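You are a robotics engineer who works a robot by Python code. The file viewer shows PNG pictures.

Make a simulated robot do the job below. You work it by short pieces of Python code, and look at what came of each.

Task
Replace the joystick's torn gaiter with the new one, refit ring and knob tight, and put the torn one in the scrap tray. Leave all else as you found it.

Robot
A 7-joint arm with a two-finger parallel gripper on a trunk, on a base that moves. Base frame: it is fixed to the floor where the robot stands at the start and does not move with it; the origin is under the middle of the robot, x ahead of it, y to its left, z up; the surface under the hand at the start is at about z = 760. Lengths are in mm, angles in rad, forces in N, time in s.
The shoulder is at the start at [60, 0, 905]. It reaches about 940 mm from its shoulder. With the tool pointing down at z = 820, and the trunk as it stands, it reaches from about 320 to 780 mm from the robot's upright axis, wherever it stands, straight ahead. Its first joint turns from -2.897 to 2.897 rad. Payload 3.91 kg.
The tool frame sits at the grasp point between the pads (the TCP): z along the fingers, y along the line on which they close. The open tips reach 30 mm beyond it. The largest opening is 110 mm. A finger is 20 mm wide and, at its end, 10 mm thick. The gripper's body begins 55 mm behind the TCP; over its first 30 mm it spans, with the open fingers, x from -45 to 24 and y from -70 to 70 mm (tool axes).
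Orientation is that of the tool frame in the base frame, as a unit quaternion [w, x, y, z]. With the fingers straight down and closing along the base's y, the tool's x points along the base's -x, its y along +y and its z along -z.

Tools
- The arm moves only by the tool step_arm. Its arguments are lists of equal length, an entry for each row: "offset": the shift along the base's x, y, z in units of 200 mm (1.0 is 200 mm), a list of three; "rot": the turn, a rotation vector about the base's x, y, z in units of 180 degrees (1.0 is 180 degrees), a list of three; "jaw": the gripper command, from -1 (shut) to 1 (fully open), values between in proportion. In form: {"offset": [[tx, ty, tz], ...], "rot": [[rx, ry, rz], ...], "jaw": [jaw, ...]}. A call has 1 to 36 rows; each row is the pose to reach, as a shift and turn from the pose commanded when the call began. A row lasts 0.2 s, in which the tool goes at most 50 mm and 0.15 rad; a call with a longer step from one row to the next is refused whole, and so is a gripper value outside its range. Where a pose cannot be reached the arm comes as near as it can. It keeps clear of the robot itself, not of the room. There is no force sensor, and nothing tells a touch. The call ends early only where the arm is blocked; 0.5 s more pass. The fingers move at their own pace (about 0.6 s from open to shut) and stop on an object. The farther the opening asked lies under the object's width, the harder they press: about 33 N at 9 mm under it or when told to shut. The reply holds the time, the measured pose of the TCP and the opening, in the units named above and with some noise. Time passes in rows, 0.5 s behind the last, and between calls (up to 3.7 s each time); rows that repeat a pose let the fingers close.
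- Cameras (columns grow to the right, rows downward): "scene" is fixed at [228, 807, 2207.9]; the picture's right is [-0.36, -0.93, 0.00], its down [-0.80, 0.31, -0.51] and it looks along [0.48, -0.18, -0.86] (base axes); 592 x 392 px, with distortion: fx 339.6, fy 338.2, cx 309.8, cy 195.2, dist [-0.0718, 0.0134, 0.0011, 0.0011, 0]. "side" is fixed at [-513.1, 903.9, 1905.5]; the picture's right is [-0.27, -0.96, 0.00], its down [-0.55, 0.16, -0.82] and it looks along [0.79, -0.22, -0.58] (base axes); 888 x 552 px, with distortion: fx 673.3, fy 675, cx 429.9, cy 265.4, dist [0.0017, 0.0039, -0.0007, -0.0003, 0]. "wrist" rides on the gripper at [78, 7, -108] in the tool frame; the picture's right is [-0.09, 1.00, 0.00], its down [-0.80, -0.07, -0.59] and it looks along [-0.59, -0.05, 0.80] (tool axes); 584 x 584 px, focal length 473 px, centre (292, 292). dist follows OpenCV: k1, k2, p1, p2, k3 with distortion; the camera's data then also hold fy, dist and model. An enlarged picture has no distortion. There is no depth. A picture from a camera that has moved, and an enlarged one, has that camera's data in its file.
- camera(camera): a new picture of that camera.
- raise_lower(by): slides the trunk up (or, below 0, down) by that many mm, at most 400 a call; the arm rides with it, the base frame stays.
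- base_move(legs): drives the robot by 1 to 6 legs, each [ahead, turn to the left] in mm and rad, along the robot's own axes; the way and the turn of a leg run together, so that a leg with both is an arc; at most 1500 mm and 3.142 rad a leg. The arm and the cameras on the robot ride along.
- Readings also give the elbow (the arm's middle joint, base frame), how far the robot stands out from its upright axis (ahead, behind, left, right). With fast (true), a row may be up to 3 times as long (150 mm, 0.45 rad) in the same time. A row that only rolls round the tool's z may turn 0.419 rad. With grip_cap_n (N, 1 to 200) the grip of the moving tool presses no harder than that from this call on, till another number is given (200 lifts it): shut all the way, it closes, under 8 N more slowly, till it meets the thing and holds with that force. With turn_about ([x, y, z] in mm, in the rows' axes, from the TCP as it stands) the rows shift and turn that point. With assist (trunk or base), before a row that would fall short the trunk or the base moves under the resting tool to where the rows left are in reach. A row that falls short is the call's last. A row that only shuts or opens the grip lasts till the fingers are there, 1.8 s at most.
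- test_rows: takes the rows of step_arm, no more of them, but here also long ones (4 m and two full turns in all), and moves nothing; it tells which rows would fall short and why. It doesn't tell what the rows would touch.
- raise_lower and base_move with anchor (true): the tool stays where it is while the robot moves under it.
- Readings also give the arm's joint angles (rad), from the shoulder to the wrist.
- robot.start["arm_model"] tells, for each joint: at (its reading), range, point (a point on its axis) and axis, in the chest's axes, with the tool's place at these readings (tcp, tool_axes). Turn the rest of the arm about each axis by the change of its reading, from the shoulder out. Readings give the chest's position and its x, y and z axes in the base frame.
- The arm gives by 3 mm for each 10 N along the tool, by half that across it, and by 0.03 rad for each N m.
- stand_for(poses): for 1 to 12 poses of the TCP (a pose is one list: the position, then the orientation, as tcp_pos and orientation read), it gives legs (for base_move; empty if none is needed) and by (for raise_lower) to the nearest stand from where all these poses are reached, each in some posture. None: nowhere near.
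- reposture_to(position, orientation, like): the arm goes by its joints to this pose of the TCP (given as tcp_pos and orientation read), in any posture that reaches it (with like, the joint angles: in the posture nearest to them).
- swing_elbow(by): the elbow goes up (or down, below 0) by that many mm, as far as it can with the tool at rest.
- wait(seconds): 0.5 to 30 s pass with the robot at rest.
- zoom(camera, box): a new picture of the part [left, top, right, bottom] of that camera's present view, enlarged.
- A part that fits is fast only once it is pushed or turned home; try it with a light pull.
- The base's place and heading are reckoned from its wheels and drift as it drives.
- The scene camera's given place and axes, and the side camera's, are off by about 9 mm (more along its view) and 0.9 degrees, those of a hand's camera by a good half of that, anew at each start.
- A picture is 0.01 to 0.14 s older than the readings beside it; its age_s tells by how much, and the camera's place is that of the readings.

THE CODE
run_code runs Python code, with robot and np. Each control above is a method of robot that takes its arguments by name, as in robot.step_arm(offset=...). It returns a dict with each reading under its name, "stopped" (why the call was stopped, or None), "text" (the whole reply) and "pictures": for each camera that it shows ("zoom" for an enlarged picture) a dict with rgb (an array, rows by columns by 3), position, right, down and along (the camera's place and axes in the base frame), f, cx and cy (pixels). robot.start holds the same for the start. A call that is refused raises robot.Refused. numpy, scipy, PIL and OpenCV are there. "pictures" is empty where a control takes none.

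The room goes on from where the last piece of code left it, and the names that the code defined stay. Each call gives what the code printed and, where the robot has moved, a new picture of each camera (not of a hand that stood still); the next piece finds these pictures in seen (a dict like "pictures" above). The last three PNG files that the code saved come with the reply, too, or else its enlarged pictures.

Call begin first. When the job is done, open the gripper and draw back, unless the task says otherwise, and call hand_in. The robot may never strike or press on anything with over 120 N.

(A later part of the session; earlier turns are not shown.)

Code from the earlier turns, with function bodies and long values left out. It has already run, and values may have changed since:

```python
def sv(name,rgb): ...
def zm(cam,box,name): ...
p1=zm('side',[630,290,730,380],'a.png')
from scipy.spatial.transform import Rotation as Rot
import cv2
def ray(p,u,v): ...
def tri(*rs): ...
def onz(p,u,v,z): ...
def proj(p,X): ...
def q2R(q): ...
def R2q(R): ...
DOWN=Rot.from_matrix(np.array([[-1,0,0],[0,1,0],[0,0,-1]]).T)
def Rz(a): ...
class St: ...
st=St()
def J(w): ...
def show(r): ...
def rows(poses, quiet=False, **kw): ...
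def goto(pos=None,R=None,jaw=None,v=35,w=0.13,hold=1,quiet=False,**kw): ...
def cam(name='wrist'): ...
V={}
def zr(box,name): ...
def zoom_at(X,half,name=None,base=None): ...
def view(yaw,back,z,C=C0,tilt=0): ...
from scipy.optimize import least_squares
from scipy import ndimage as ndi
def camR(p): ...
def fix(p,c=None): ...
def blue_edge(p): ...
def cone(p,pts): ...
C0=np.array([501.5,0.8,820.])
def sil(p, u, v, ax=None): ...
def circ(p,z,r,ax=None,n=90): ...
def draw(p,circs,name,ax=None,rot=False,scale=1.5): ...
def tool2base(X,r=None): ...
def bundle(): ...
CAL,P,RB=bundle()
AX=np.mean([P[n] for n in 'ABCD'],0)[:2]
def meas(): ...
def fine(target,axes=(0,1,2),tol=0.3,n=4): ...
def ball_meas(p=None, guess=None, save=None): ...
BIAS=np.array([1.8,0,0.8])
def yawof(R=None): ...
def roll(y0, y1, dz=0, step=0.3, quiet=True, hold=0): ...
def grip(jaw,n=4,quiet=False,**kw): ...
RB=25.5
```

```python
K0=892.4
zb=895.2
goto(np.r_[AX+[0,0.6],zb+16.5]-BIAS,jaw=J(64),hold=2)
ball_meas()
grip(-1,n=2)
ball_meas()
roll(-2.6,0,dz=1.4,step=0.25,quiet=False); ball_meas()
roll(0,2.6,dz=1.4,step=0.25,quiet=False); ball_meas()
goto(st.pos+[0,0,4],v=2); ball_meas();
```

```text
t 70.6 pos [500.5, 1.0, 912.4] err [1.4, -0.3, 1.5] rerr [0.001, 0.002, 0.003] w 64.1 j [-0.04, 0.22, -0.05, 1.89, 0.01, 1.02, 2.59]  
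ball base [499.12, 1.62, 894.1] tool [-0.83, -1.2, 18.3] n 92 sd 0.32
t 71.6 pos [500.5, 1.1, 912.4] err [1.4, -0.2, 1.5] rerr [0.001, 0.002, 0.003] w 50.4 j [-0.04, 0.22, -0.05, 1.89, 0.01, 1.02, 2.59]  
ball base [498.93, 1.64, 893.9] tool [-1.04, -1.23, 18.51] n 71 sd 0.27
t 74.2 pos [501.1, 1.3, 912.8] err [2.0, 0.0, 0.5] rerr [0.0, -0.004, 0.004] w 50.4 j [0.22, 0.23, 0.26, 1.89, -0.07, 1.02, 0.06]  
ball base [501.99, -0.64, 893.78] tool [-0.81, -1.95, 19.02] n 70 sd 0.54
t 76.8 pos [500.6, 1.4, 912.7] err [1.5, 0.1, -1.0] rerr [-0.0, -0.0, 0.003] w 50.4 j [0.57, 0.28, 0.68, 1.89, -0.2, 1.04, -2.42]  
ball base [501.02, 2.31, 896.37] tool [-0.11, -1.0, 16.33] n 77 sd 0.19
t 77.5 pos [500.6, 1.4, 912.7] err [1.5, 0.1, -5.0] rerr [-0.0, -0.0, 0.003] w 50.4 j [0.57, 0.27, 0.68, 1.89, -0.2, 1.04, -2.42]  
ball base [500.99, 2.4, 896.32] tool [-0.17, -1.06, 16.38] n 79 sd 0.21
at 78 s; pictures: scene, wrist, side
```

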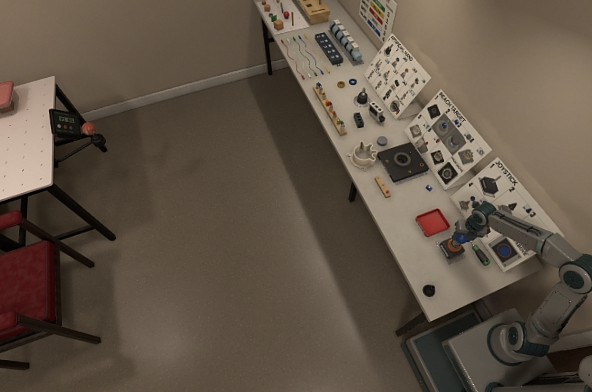

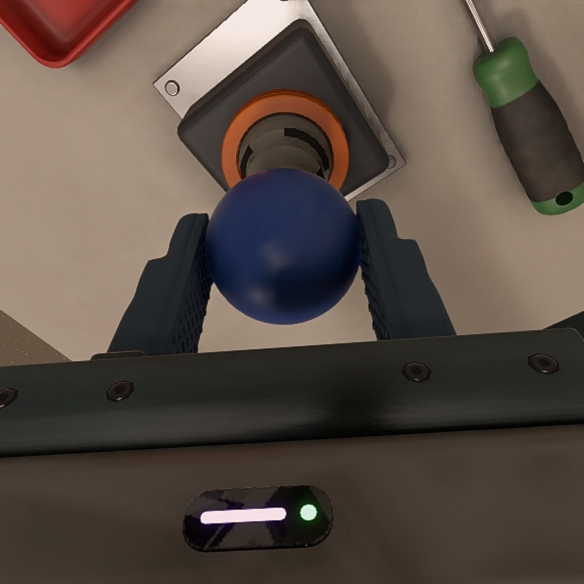

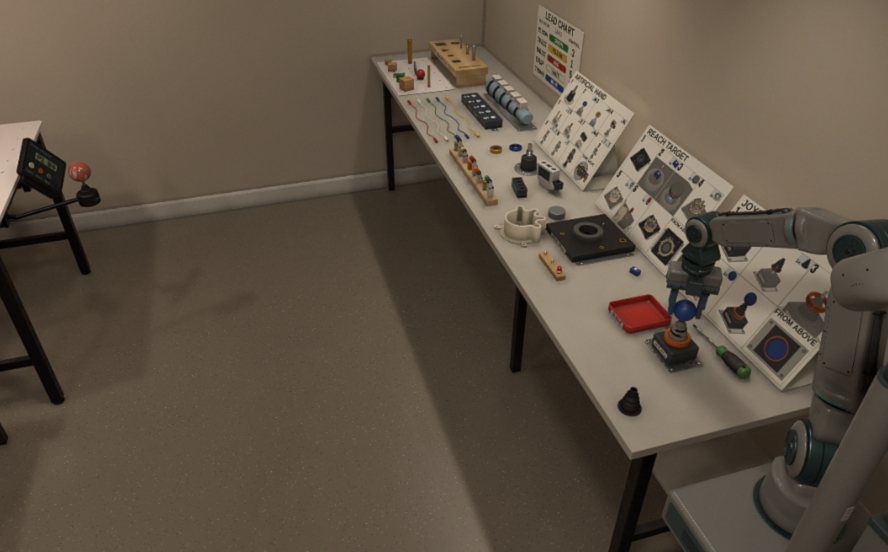

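```python
goto(st.pos-[0,0,5.5],v=3)
grip(1,n=2)
roll(2.6,0.0,step=0.4)
goto(st.pos+[0,0,80])
SB=[630,290,730,380]
def side_ball(p):
    a=p['rgb'].astype(float); m=(a[...,2]>a[...,0]+3)&(a[...,2]>a[...,1]+3)
    m[:,:380]=0; m[:,570:]=0; m[230:]=0
    m=ndi.binary_fill_holes(ndi.binary_opening(m,iterations=2))
    l,n=ndi.label(m); k=np.argmax(ndi.sum(m,l,range(1,n+1)))+1; m=l==k
    c=ndi.center_of_mass(m); return round(c[1],2),round(c[0],2),int(m.sum())
pn=robot.zoom(camera='side',box=SB)['pictures']['zoom']
print(side_ball(p1),side_ball(pn))
B0=np.array([*AX,893.]); print('px per mm z',proj(p1,B0+[0,0,1])-proj(p1,B0))
sv('a.png',np.hstack([p1['rgb'][20:380,320:600],pn['rgb'][20:380,320:600]]))
```

```text
t 78.2 pos [500.6, 1.4, 912.7] err [1.5, 0.1, 0.5] rerr [-0.0, -0.0, 0.001] w 50.4 j [0.57, 0.28, 0.68, 1.89, -0.2, 1.04, -2.41]  
t 79.2 pos [499.9, 0.8, 913.3] err [0.8, -0.5, 1.1] rerr [-0.001, -0.002, 0.001] w 110.0 j [0.57, 0.27, 0.68, 1.89, -0.2, 1.04, -2.42]  
t 82.2 pos [501.1, 3.6, 993.6] err [2.0, 2.3, 1.4] rerr [-0.004, 0.0, 0.002] w 110.0 j [0.21, 0.16, 0.25, 1.74, -0.05, 1.25, 0.05]  
(np.float64(471.22), np.float64(126.8), 15032) (np.float64(472.31), np.float64(122.72), 14992)
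px per mm z [ 0.6 -2. ]
at 82 s; pictures: scene, wrist, side, a.png
```

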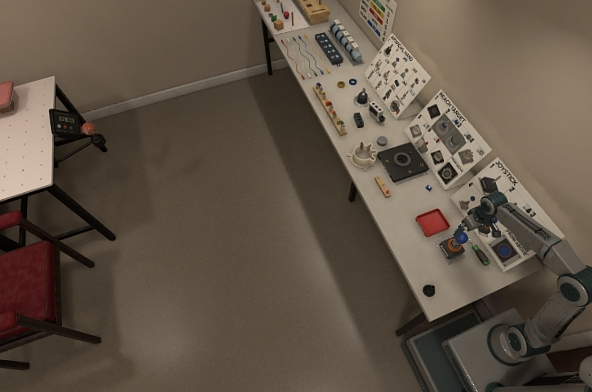

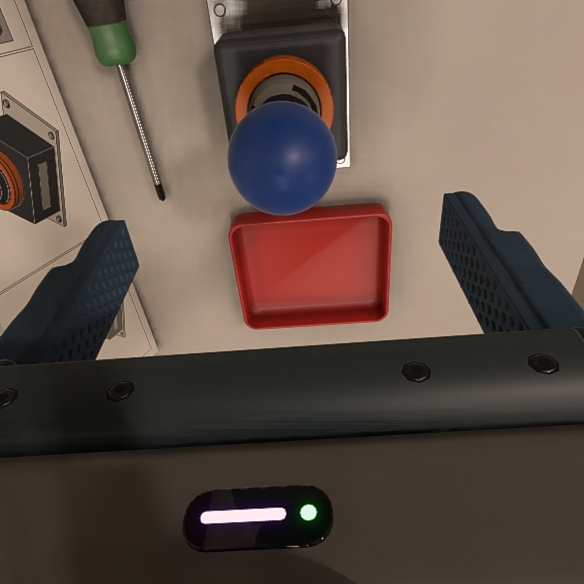

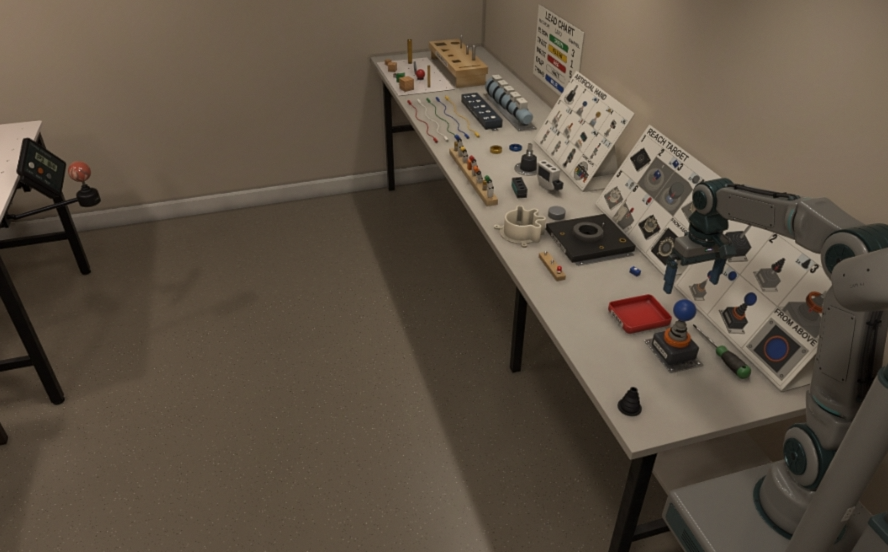

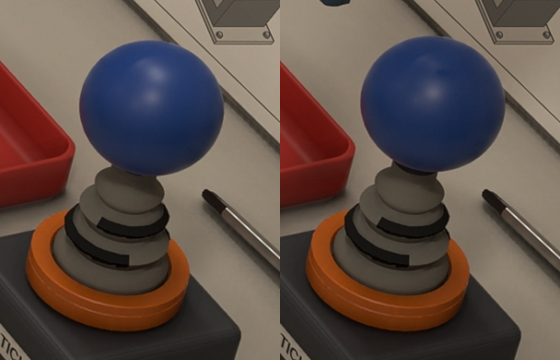

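```python
turned=10.5
def unscrew_stroke():
    global turned
    zb=893+turned/(2*np.pi)*1.25
    goto(np.r_[AX+[0,0.3],zb+17]-BIAS,jaw=J(66),hold=1,quiet=True,v=20)
    grip(-1,n=2,quiet=True); z0=meas()[2]; c0=st.pos[2]; log=[z0]
    goto(st.pos+[0,0,2.0],quiet=True,hold=0)
    ys=np.linspace(-2.6,2.6,4)
    for a,b in zip(ys[:-1],ys[1:]):
        roll(a,b,dz=0.35,step=0.3); turned+=b-a; log.append(meas()[2])
    goto(st.pos+[0,0,3],v=2,quiet=True); log.append(meas()[2])
    print('turns',round(turned/2/np.pi,2),np.round(np.array(log)-z0,1),meas(),st.last['grip_width'])
    if log[-1]-z0>3.3: return True
    goto(st.pos-[0,0,5],v=3,quiet=True,hold=0)
    grip(J(72),n=2,quiet=True)
    roll(2.6,-2.6,step=0.41)
    return False
roll(0,-2.6,step=0.4)
goto(np.r_[AX,930]-BIAS,v=25,quiet=True)
for i in range(3):
    free=unscrew_stroke()
    if free: break
print(free)
```

```text
turns 2.5 [0.  0.3 0.7 0.1 0.1] [500.8   2.9 912. ] 50.3
turns 3.33 [ 0.   0.1 -0.6  0.3  0.3] [499.3   2.2 914.3] 50.1
turns 4.15 [0.  0.8 2.2 3.3 4.9] [500.9   0.8 919.1] 50.6
True
at 118 s; pictures: scene, wrist, side
```

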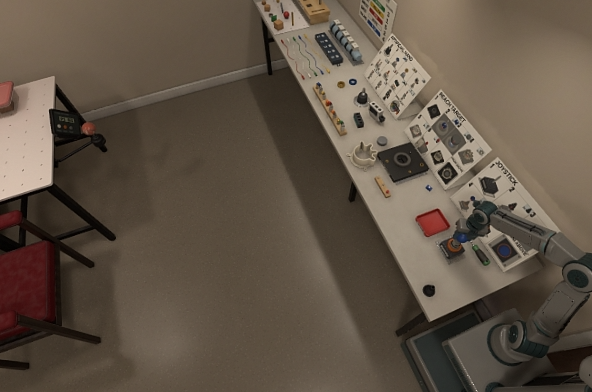

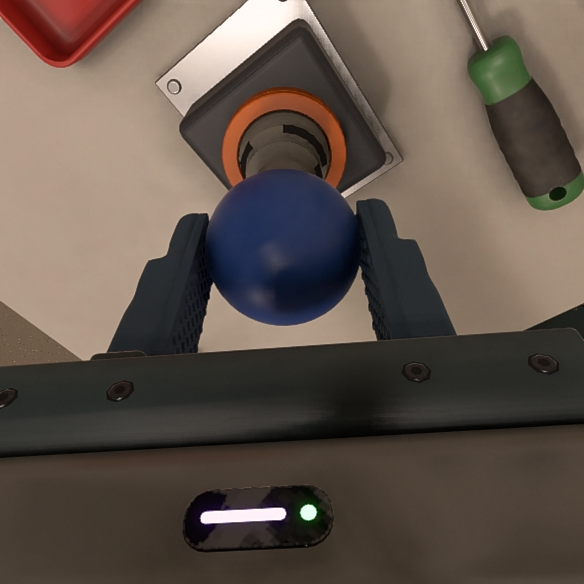

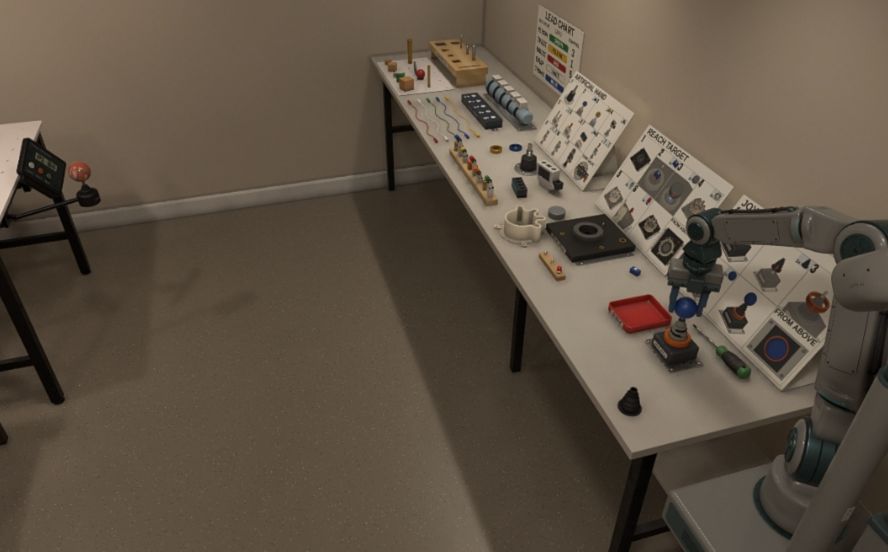

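```python
ball_meas()
goto(st.pos+[0,0,4],v=2); ball_meas()
if abs(meas()[2]-st.pos[2])<2.5:
    goto(st.pos+[0,0,12],v=3); ball_meas()
    goto(st.pos+[0,0,40],v=12); ball_meas()
pn=zm('side',[630,270,730,360],'a.png')
```

```text
ball base [502.23, 2.37, 903.79] tool [0.37, -2.01, 15.31] n 81 sd 0.21
t 119.1 pos [500.7, 1.5, 923.8] err [1.6, 0.5, 0.4] rerr [0.002, 0.001, -0.001] w 50.6 j [0.69, 0.29, 0.82, 1.87, -0.24, 1.08, -2.38]  
ball base [501.26, 3.91, 899.25] tool [-0.7, -2.32, 24.55] n 81 sd 0.17
t 120.3 pos [500.2, 0.9, 935.7] err [1.1, -0.1, 0.3] rerr [0.001, 0.004, -0.001] w 50.6 j [0.7, 0.27, 0.82, 1.85, -0.22, 1.11, -2.39]  
ball base [500.48, 1.03, 912.76] tool [0.26, -0.28, 22.94] n 84 sd 0.17
t 121.6 pos [499.8, 2.0, 975.2] err [0.7, 1.0, -0.2] rerr [0.002, 0.001, -0.001] w 50.6 j [0.71, 0.23, 0.83, 1.77, -0.18, 1.22, -2.43]  
ball base [501.88, 2.22, 951.12] tool [1.73, -1.23, 24.08] n 92 sd 0.15
at 122 s; pictures: scene, wrist, side, a.png
```

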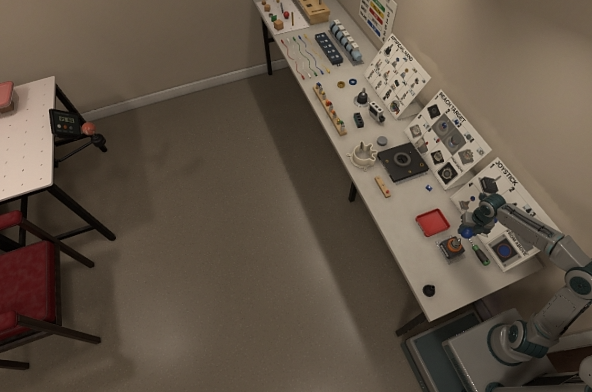

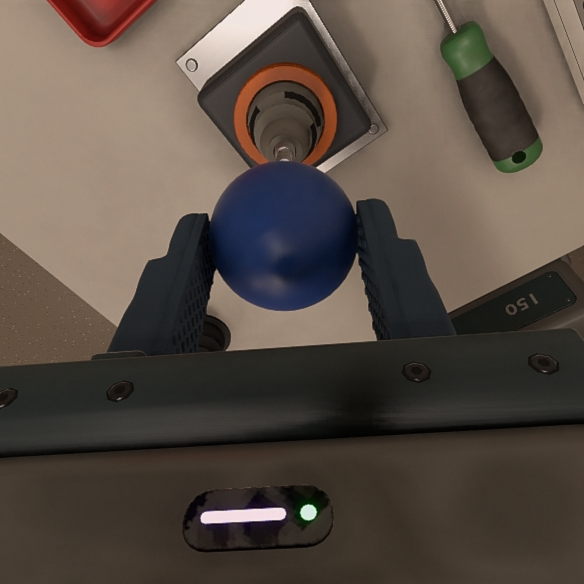

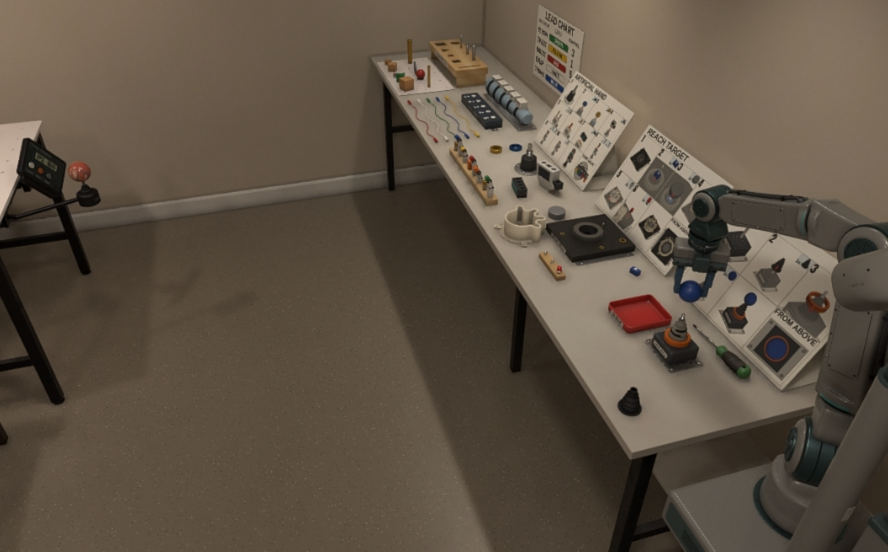

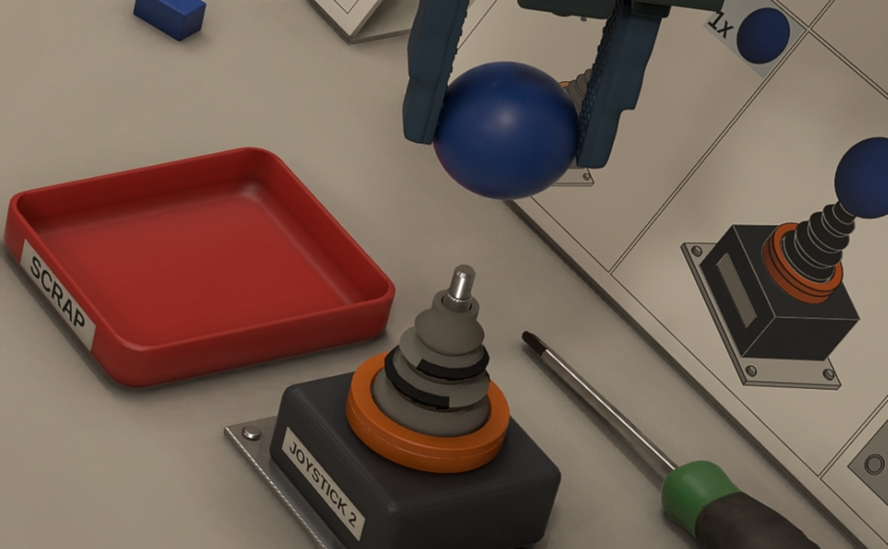

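```python
KY=-np.pi/2+0.41
roll(2.6,KY,step=0.3)
goto([520,110,960],v=20); ball_meas()
Rt=Rz(KY)*Rot.from_rotvec([0,1.15,0])*DOWN
print(Rt.apply([0,0,1]),Rt.apply([1,0,0]))
goto(R=Rt,w=0.1,hold=2); X,T=ball_meas()
S=robot.start['pictures']['side']
u,v=proj(S,X); print(u,v)
pk=zm('side',[int(u-50),int(v-35),int(u+50),int(v+35)],'a.png')
```

```text
t 126.9 pos [520.6, 109.1, 962.8] err [0.6, -0.9, 2.8] rerr [0.001, 0.002, 0.003] w 50.6 j [0.12, 0.28, 0.43, 1.69, -0.12, 1.2, 1.5]  
ball base [519.3, 108.89, 937.42] tool [0.28, -1.25, 25.38] n 78 sd 0.26
[-0.4  0.8 -0.4] [-0.2  0.4  0.9]
t 129.8 pos [520.9, 108.8, 962.5] err [0.9, -1.2, 2.5] rerr [-0.0, 0.0, 0.001] w 50.6 j [0.54, 0.61, 0.6, 1.63, 0.71, 1.53, 0.98]  
ball base [511.39, 130.01, 950.41] tool [-1.54, -0.24, 26.16] n 70 sd 0.16
634.2155227722296 304.88479301544226
at 130 s; pictures: scene, wrist, side, a.png
```

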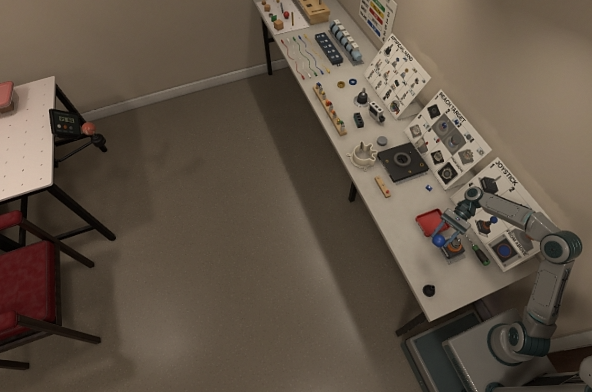

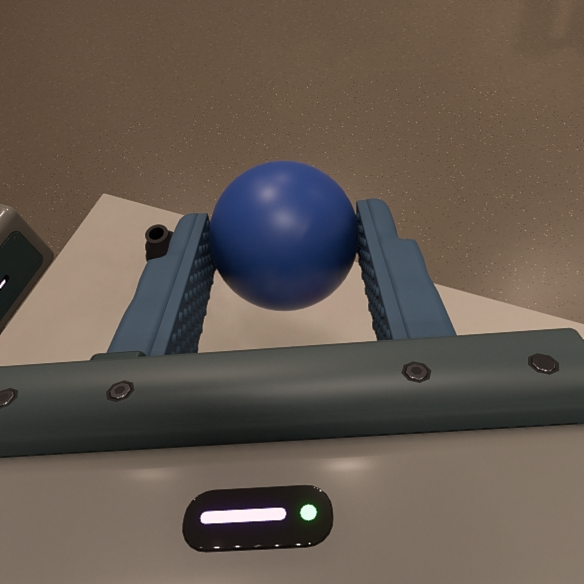

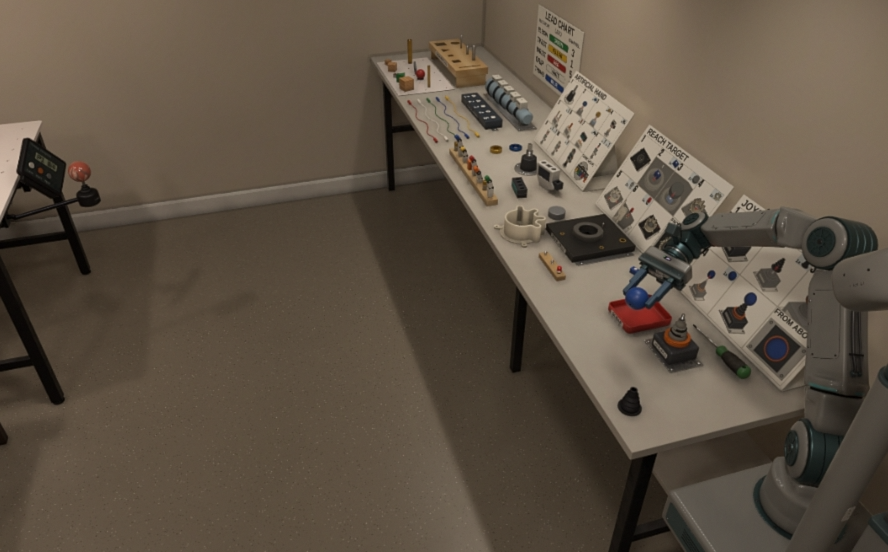

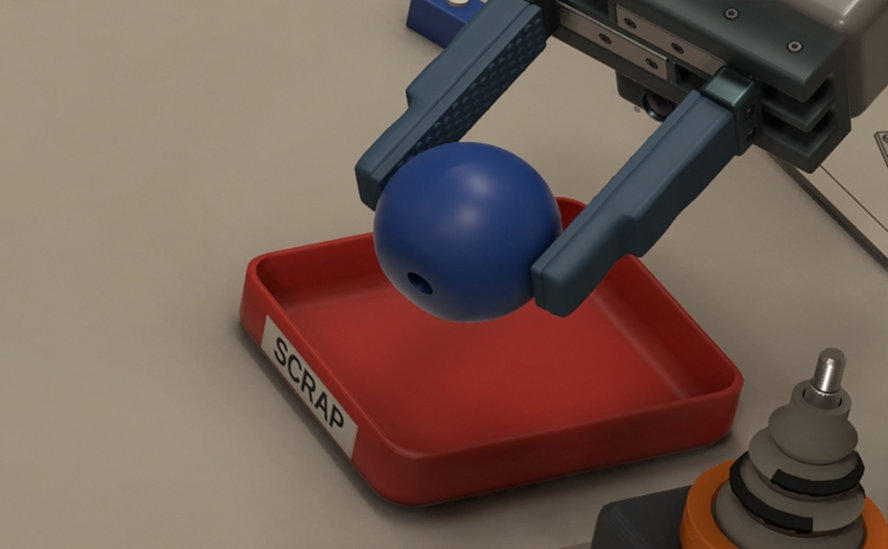

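```python
def ball_side(pk,X):
    a=pk['rgb'].astype(float); m=(a[...,2]>a[...,0]+3)&(a[...,2]>a[...,1]+3)
    return m
Rm=q2R(st.last['orientation'])
c=np.array([467.5,231.3])
c0=proj(pk,X); print('px/mm',np.linalg.norm(proj(pk,X+pk['right'])-c0))
for d in (21.5,22.5,23):
    def rs(a): 
        n=Rm.apply([a[0],a[1],np.sqrt(1-a[0]**2-a[1]**2)]); return proj(pk,X+d*n)-c0-(np.array([420,283])-c)
    s=least_squares(rs,[0,0]); print(d,np.degrees(np.arcsin(s.x)))
print(c+proj(pk,X+22.5*Rm.apply([0,0,1]))-c0)
im=cv2.resize(pk['rgb'][120:340,350:590],None,fx=3.5,fy=3.5,interpolation=cv2.INTER_CUBIC); sv('a.png',np.clip(im*1.6,0,255))
```

```text
px/mm 3.463924143966164
21.5 [-1.4  0.4]
22.5 [ 3.9 -2.1]
23 [ 6.  -3.1]
[418.  284.6]
at 130 s; pictures: a.png
```

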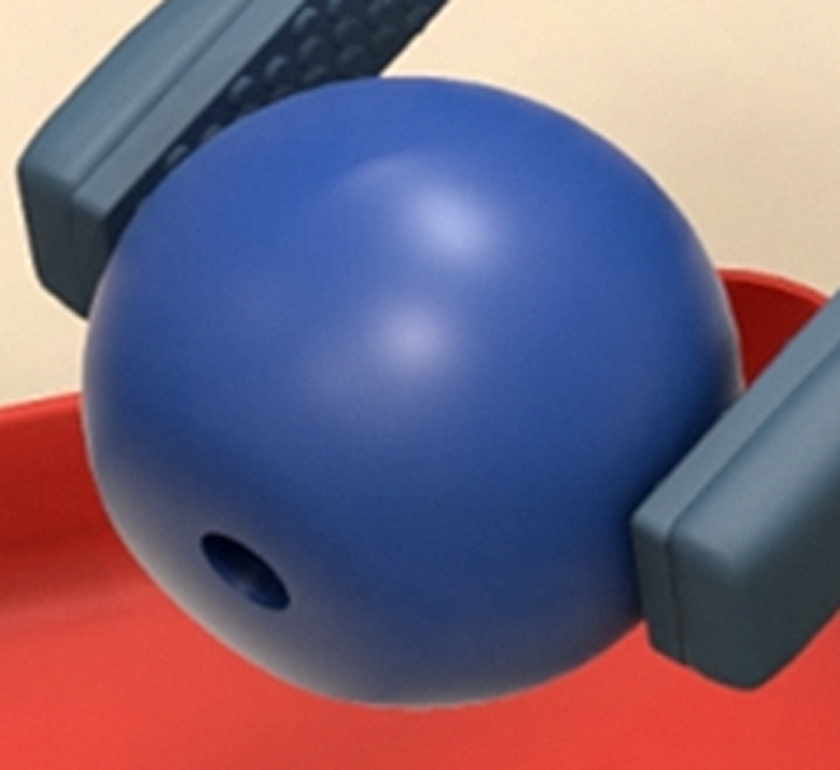

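```python
goto(R=Rz(KY)*DOWN,w=0.1)
goto([585,135,900],DOWN,v=25); ball_meas()
sv('a.png',cam()['rgb'])
goto([585,135,815],v=15,hold=2)
for i in range(8):
    goto(st.pos-[0,0,1.5],hold=1)
    if meas()[2]-st.pos[2]>3.0: break
ball_meas();
```

```text
t 132.8 pos [522.2, 108.6, 961.8] err [2.2, -1.4, 1.8] rerr [-0.004, 0.001, 0.0] w 50.6 j [0.1, 0.28, 0.41, 1.69, -0.12, 1.19, 1.5]  
t 135.1 pos [588.4, 135.7, 902.7] err [3.4, 0.7, 2.7] rerr [-0.004, -0.0, 0.002] w 50.6 j [0.17, 0.56, 0.61, 1.52, -0.34, 1.17, 0.5]  
ball base [588.22, 133.12, 876.57] tool [0.19, -2.48, 26.14] n 87 sd 0.14
t 136.8 pos [588.4, 135.1, 816.6] err [3.4, 0.1, 1.6] rerr [-0.004, -0.0, 0.002] w 50.6 j [0.15, 0.66, 0.58, 1.62, -0.42, 0.99, 0.57]  
t 137.3 pos [587.7, 134.7, 814.0] err [2.7, -0.3, 0.5] rerr [-0.004, -0.0, 0.002] w 50.6 j [0.15, 0.66, 0.58, 1.63, -0.42, 0.98, 0.57]  
t 138.0 pos [587.1, 134.3, 812.5] err [2.1, -0.7, 0.5] rerr [-0.004, -0.0, 0.002] w 50.6 j [0.15, 0.66, 0.58, 1.63, -0.42, 0.98, 0.57]  
t 138.5 pos [587.2, 134.3, 812.2] err [2.2, -0.7, 1.7] rerr [-0.004, -0.0, 0.002] w 50.6 j [0.15, 0.66, 0.58, 1.63, -0.42, 0.98, 0.57]  
t 139.2 pos [587.0, 135.9, 810.6] err [2.0, 0.9, 1.6] rerr [-0.004, -0.0, 0.002] w 50.6 j [0.15, 0.66, 0.57, 1.63, -0.42, 0.97, 0.57]  
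t 140.0 pos [586.4, 133.8, 808.8] err [1.4, -1.2, 1.3] rerr [-0.004, -0.0, 0.002] w 50.6 j [0.15, 0.66, 0.57, 1.64, -0.42, 0.97, 0.57]  
t 140.7 pos [586.6, 136.2, 808.1] err [1.6, 1.2, 2.1] rerr [-0.004, -0.0, 0.002] w 50.6 j [0.14, 0.67, 0.57, 1.64, -0.42, 0.96, 0.57]  
t 141.3 pos [586.7, 136.4, 807.7] err [1.7, 1.4, 3.2] rerr [-0.004, -0.0, 0.002] w 50.6 j [0.14, 0.67, 0.57, 1.64, -0.42, 0.96, 0.57]  
ball base [587.56, 132.57, 781.47] tool [-0.85, -3.72, 26.25] n 67 sd 0.22
at 141 s; pictures: scene, wrist, side, a.png
```

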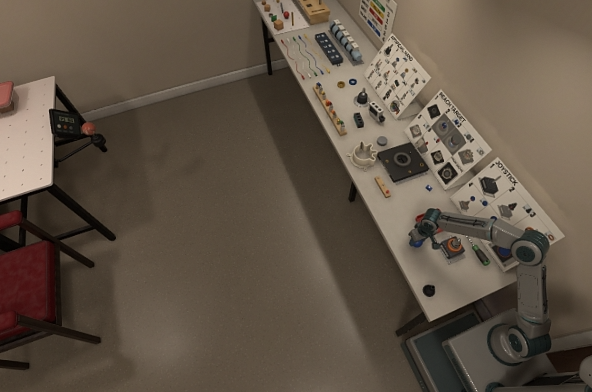

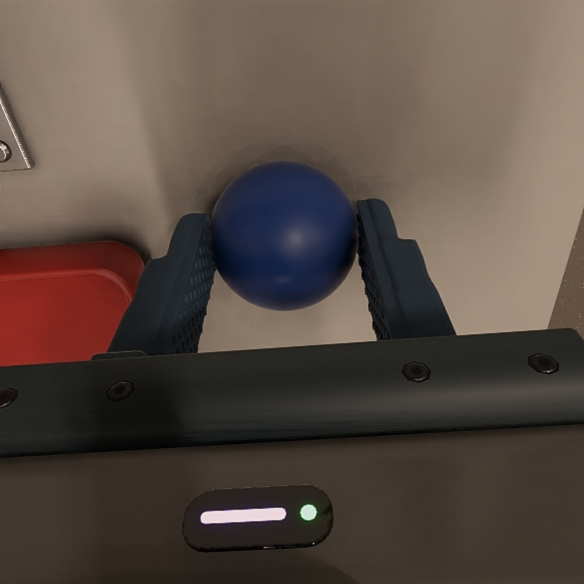

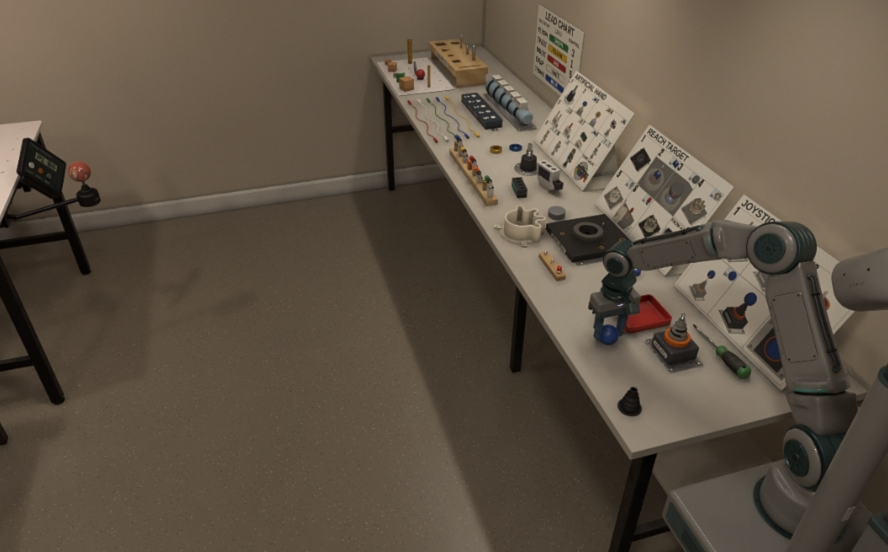

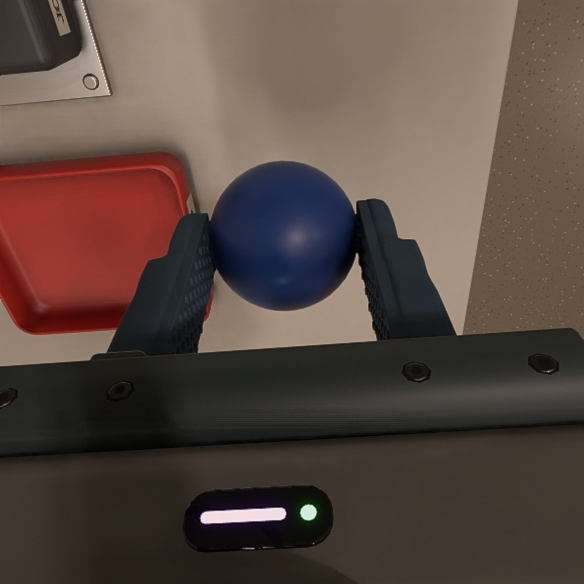

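```python
goto(st.pos-[0,0,1.5],hold=1)
if meas()[2]-st.pos[2]>3.8:
    goto(st.pos+[0,0,2.0],hold=1)
    grip(J(56),n=3)
    ball_meas()
    grip(J(80),n=2)
    goto(st.pos+[0,0,70],v=15); KN,_=ball_meas(guess=[587,135,783])
```

```text
t 141.8 pos [586.6, 136.4, 807.7] err [1.6, 1.4, 4.7] rerr [-0.002, -0.0, 0.002] w 50.6 j [0.14, 0.67, 0.57, 1.64, -0.42, 0.96, 0.57]  
t 142.3 pos [586.7, 136.4, 807.7] err [1.7, 1.4, 2.7] rerr [-0.004, -0.0, 0.002] w 50.6 j [0.14, 0.67, 0.57, 1.64, -0.42, 0.96, 0.57]  
t 143.3 pos [585.4, 136.1, 806.7] err [0.4, 1.1, 1.7] rerr [-0.004, -0.0, 0.002] w 56.0 j [0.14, 0.67, 0.57, 1.64, -0.42, 0.96, 0.57]  
ball base [587.84, 133.19, 780.54] tool [-2.43, -2.81, 26.17] n 82 sd 0.28
t 144.1 pos [585.5, 136.2, 806.6] err [0.5, 1.2, 1.6] rerr [-0.004, -0.0, 0.002] w 80.0 j [0.14, 0.67, 0.57, 1.64, -0.42, 0.96, 0.58]  
t 145.7 pos [585.6, 135.4, 877.0] err [0.6, 0.4, 2.0] rerr [-0.004, -0.0, 0.002] w 80.0 j [0.16, 0.58, 0.6, 1.57, -0.35, 1.11, 0.52]  
ball base [587.17, 133.8, 781.98] tool [-1.57, -1.22, 95.03] n 119 sd 0.18
at 146 s; pictures: scene, wrist, side
```

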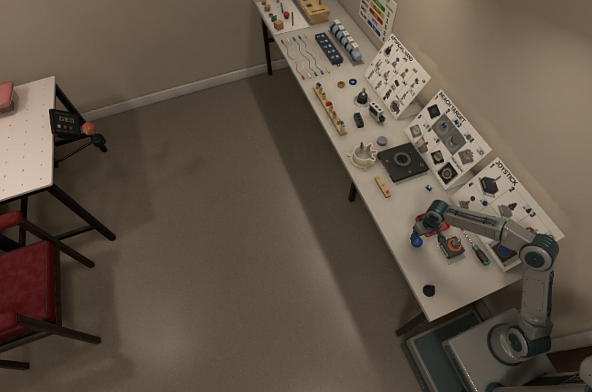

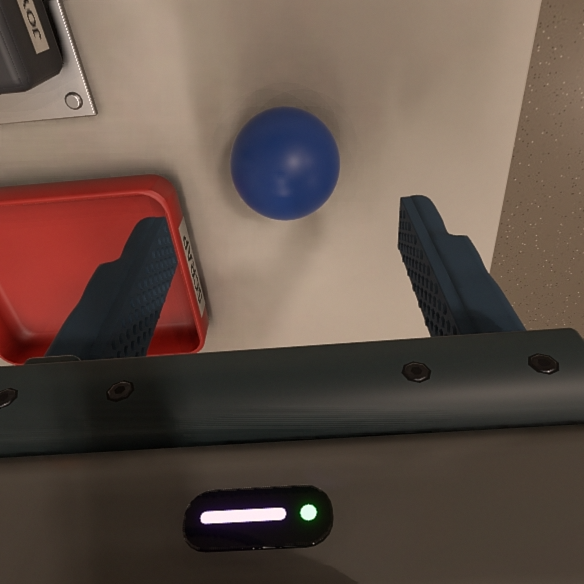

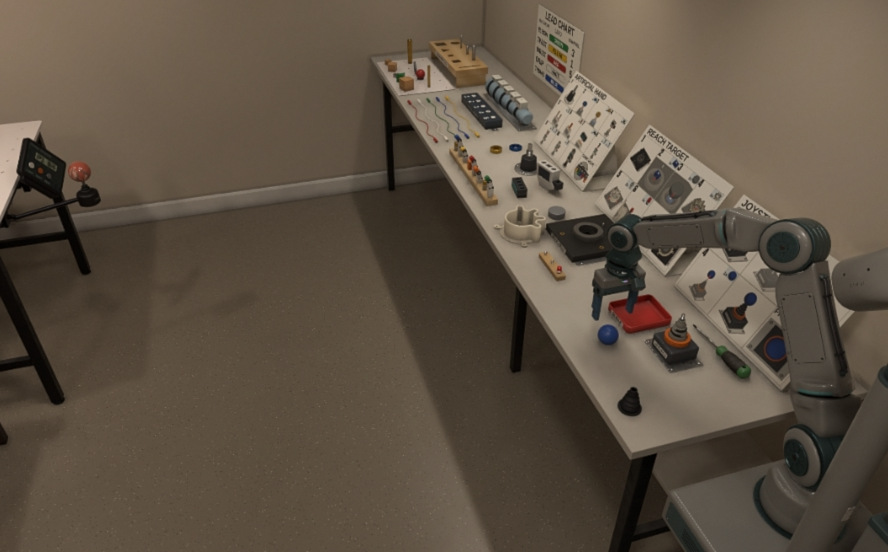

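```python
goto([520,120,950],Rz(-np.pi/2)*DOWN,jaw=1)
view(-np.pi/2,125,890,C=C0,tilt=0.85); V['j']=(zoom_at(np.r_[AX,840],135),st.last)
j_=fix(V['j'][0])
sv('a.png',j_['rgb'])
draw(j_,[(807,29.5),(820,29.5),(867.5,8.4),(884,3.5)],'b.png',rot=True)
ref_ring=zm('side',SB,'c.png')
```

```text
t 148.9 pos [521.1, 119.5, 951.6] err [1.1, -0.5, 1.6] rerr [-0.001, -0.001, -0.006] w 109.9 j [0.01, 0.29, 0.33, 1.7, -0.1, 1.17, 1.92]  
t 150.9 pos [501.4, 124.5, 891.0] err [-0.1, -1.3, 1.0] rerr [0.002, -0.001, -0.001] w 109.9 j [-0.4, 0.54, 0.22, 1.7, -0.77, 1.54, 2.48]
at 151 s; pictures: scene, wrist, side, a.png, b.png, c.png
```

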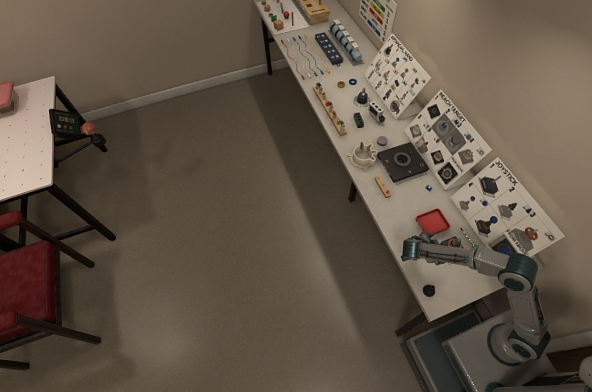

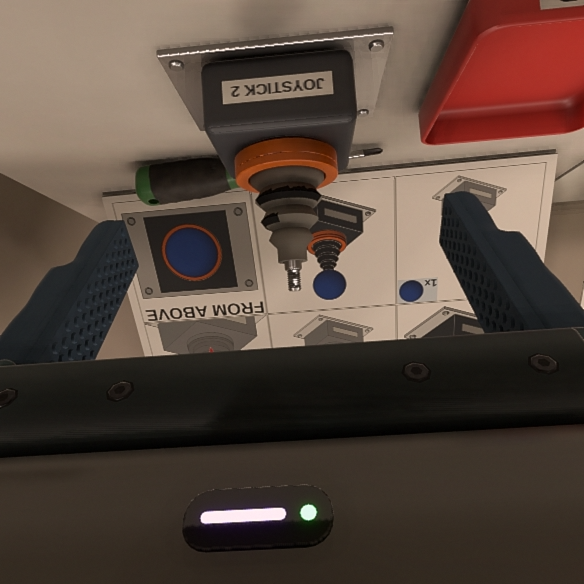

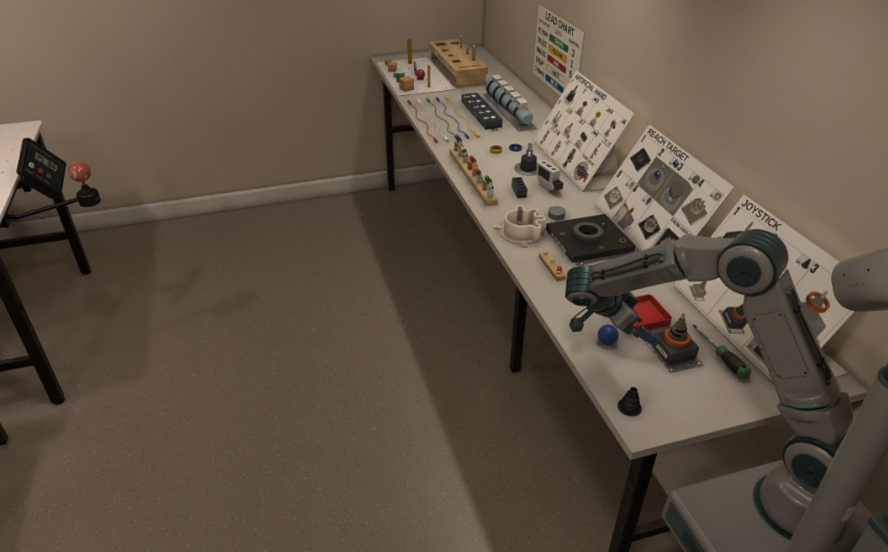

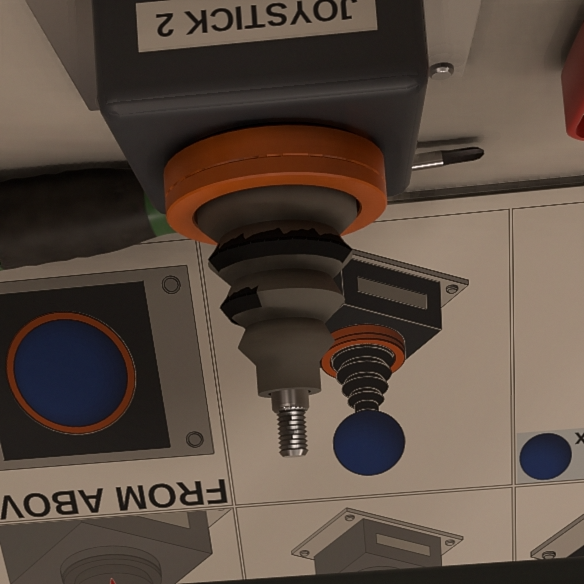

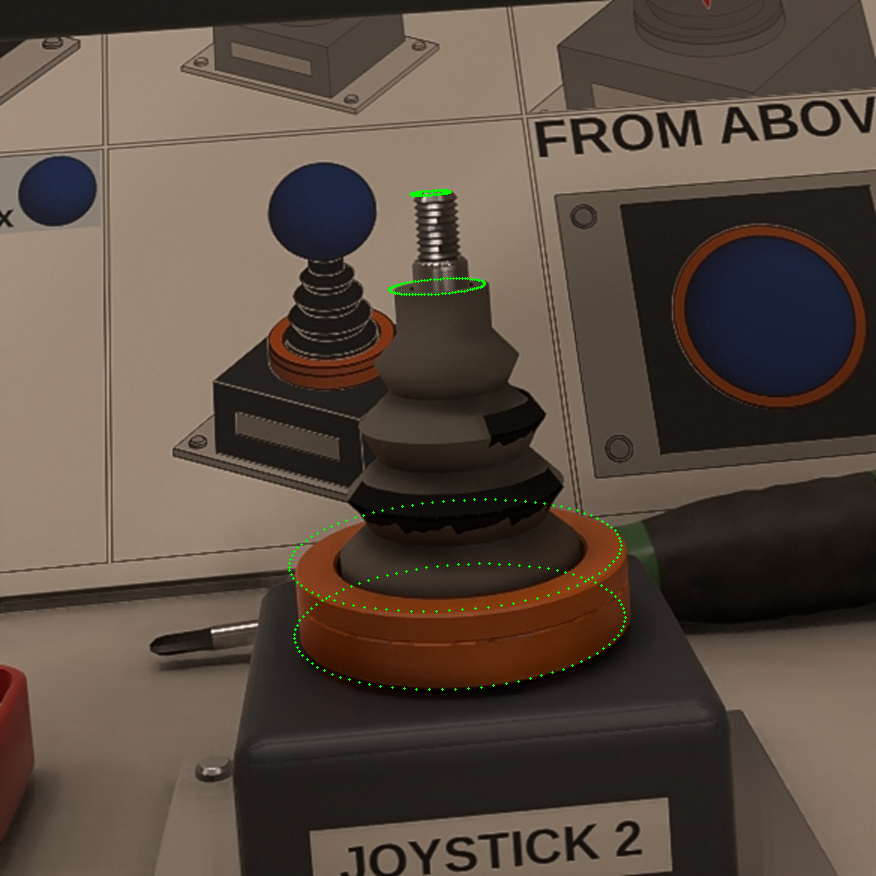

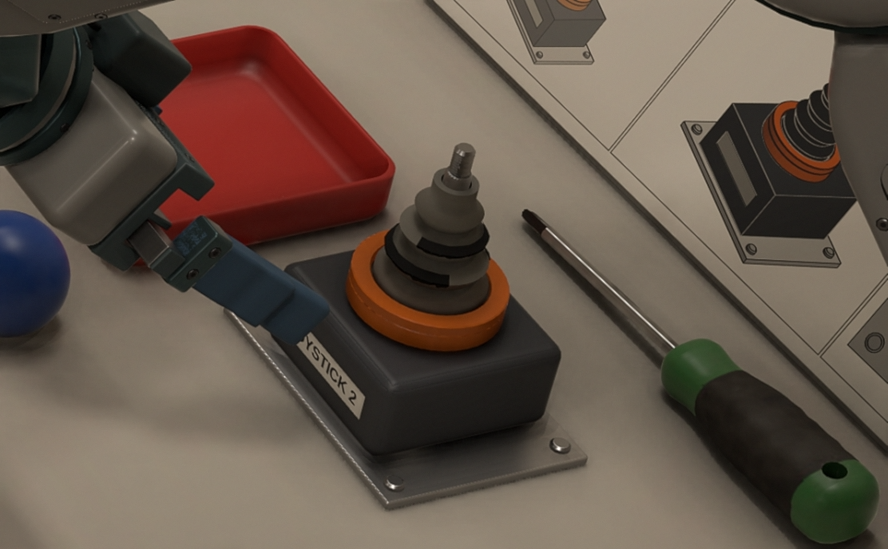

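```python
goto([510,110,960],Rz(-np.pi/2)*DOWN)
goto(np.r_[AX,940]-[1,0,1],jaw=J(80),v=25)
goto(np.r_[AX,860]-[1,0,1],v=20,hold=2)
e=np.r_[AX,860]-meas(); 
goto(np.r_[AX,840]-[1,0,1]+0.7*e,v=8,hold=2)
sv('a.png',cam()['rgb'])
grip(-1,n=2)
z0=meas()[2]; c0=st.pos[2]
for i in range(3):
    goto(st.pos+[0,0,1.5],hold=1)
zm('side',SB,'b.png');
```

```text
t 152.9 pos [512.3, 110.2, 961.4] err [2.3, 0.2, 1.4] rerr [0.003, -0.0, 0.003] w 109.9 j [0.02, 0.25, 0.31, 1.73, -0.08, 1.18, 1.88]  
t 154.4 pos [502.2, 1.5, 940.3] err [2.3, 0.8, 1.3] rerr [0.003, -0.0, 0.003] w 80.3 j [0.19, 0.2, 0.22, 1.84, -0.05, 1.1, 1.61]  
t 155.7 pos [501.2, 1.8, 858.9] err [1.3, 1.1, -0.1] rerr [0.003, -0.0, 0.003] w 80.3 j [0.21, 0.3, 0.25, 1.97, -0.09, 0.88, 1.66]  
t 156.8 pos [500.5, -0.7, 839.6] err [0.8, -0.6, -0.2] rerr [0.003, -0.0, 0.003] w 80.3 j [0.2, 0.33, 0.24, 1.99, -0.1, 0.83, 1.66]  
t 157.8 pos [500.3, -0.3, 839.7] err [0.6, -0.2, -0.1] rerr [0.001, 0.001, 0.003] w 58.9 j [0.2, 0.33, 0.24, 1.99, -0.1, 0.84, 1.66]  
t 158.3 pos [500.3, -0.3, 839.7] err [0.6, -0.2, -1.6] rerr [0.001, 0.001, 0.003] w 58.9 j [0.2, 0.33, 0.24, 1.99, -0.1, 0.84, 1.66]  
t 159.1 pos [500.5, -0.1, 844.0] err [0.8, 0.0, 1.2] rerr [0.001, -0.001, 0.003] w 58.9 j [0.2, 0.33, 0.24, 1.98, -0.1, 0.84, 1.66]  
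t 159.5 pos [502.4, 0.2, 844.2] err [2.7, 0.3, -0.1] rerr [0.001, -0.001, 0.003] w 58.9 j [0.2, 0.32, 0.24, 1.98, -0.1, 0.85, 1.66]
at 160 s; pictures: scene, wrist, side, a.png, b.png
```

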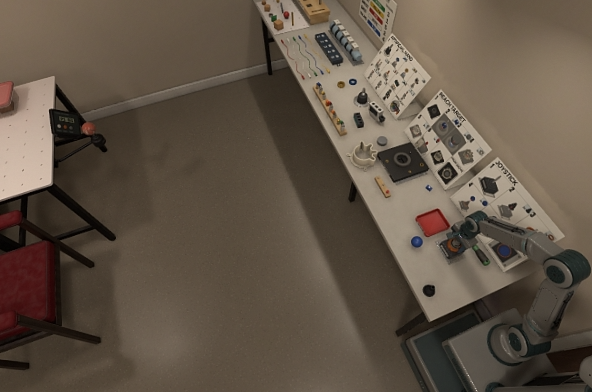

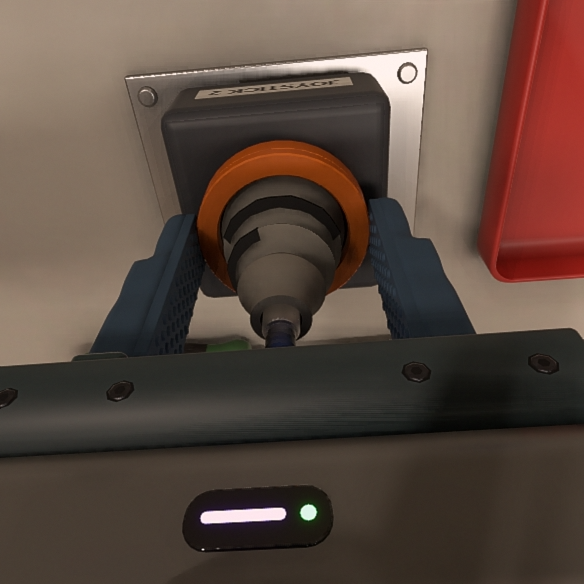

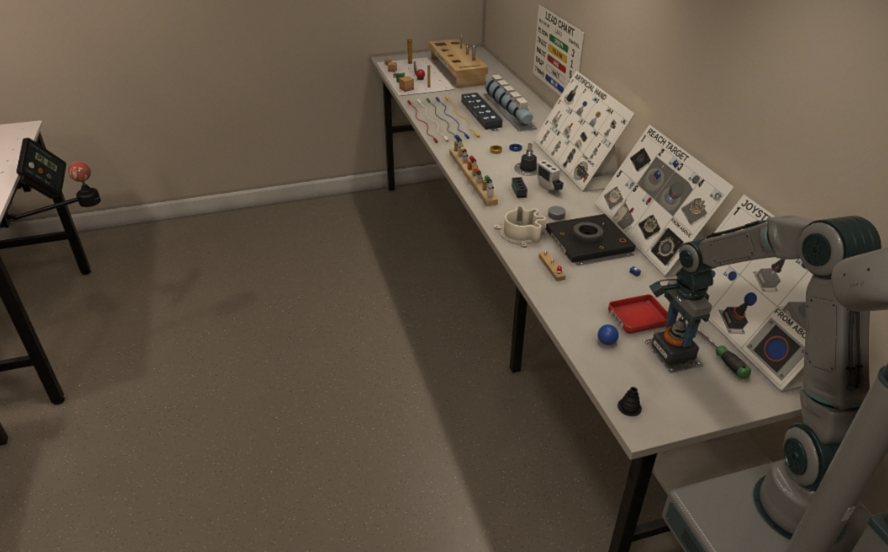

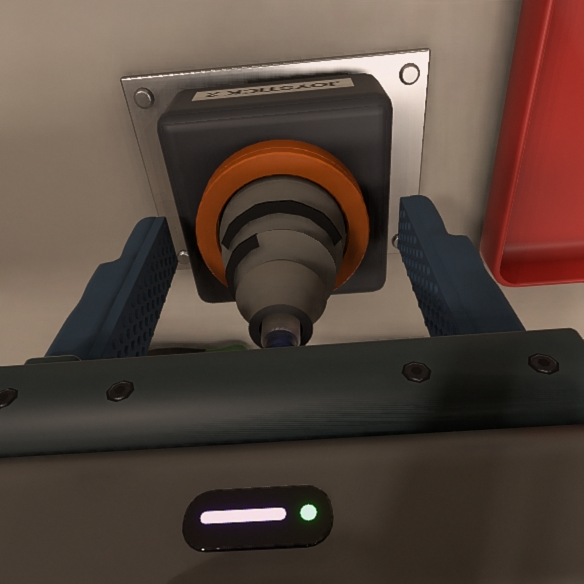

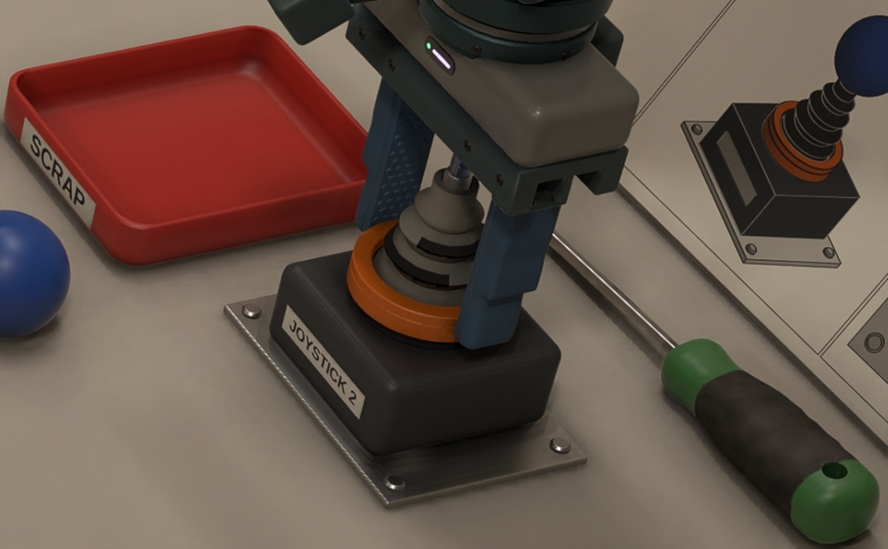

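```python
RING_SEAT_TCP=839.7
goto(st.pos+[-0.5,0.5,10],v=3); sv('a.png',cam()['rgb'])
goto(st.pos+[0,0,25],v=6); sv('b.png',cam()['rgb'])
goto(st.pos+[0,0,75],v=15)
zm('side',[630,270,730,360],'c.png');
```

```text
t 160.7 pos [500.2, 2.3, 855.1] err [1.0, 1.9, 0.8] rerr [0.001, -0.001, 0.003] w 58.9 j [0.2, 0.31, 0.24, 1.97, -0.09, 0.87, 1.65]  
t 162.0 pos [500.6, -0.0, 880.7] err [1.4, -0.4, 1.4] rerr [0.001, -0.001, 0.003] w 58.9 j [0.21, 0.27, 0.24, 1.94, -0.08, 0.94, 1.64]  
t 163.3 pos [499.6, -0.2, 957.9] err [0.4, -0.6, 3.6] rerr [0.001, 0.001, 0.003] w 58.9 j [0.21, 0.18, 0.24, 1.82, -0.04, 1.15, 1.61]
at 163 s; pictures: scene, wrist, side, a.png, b.png, c.png
```

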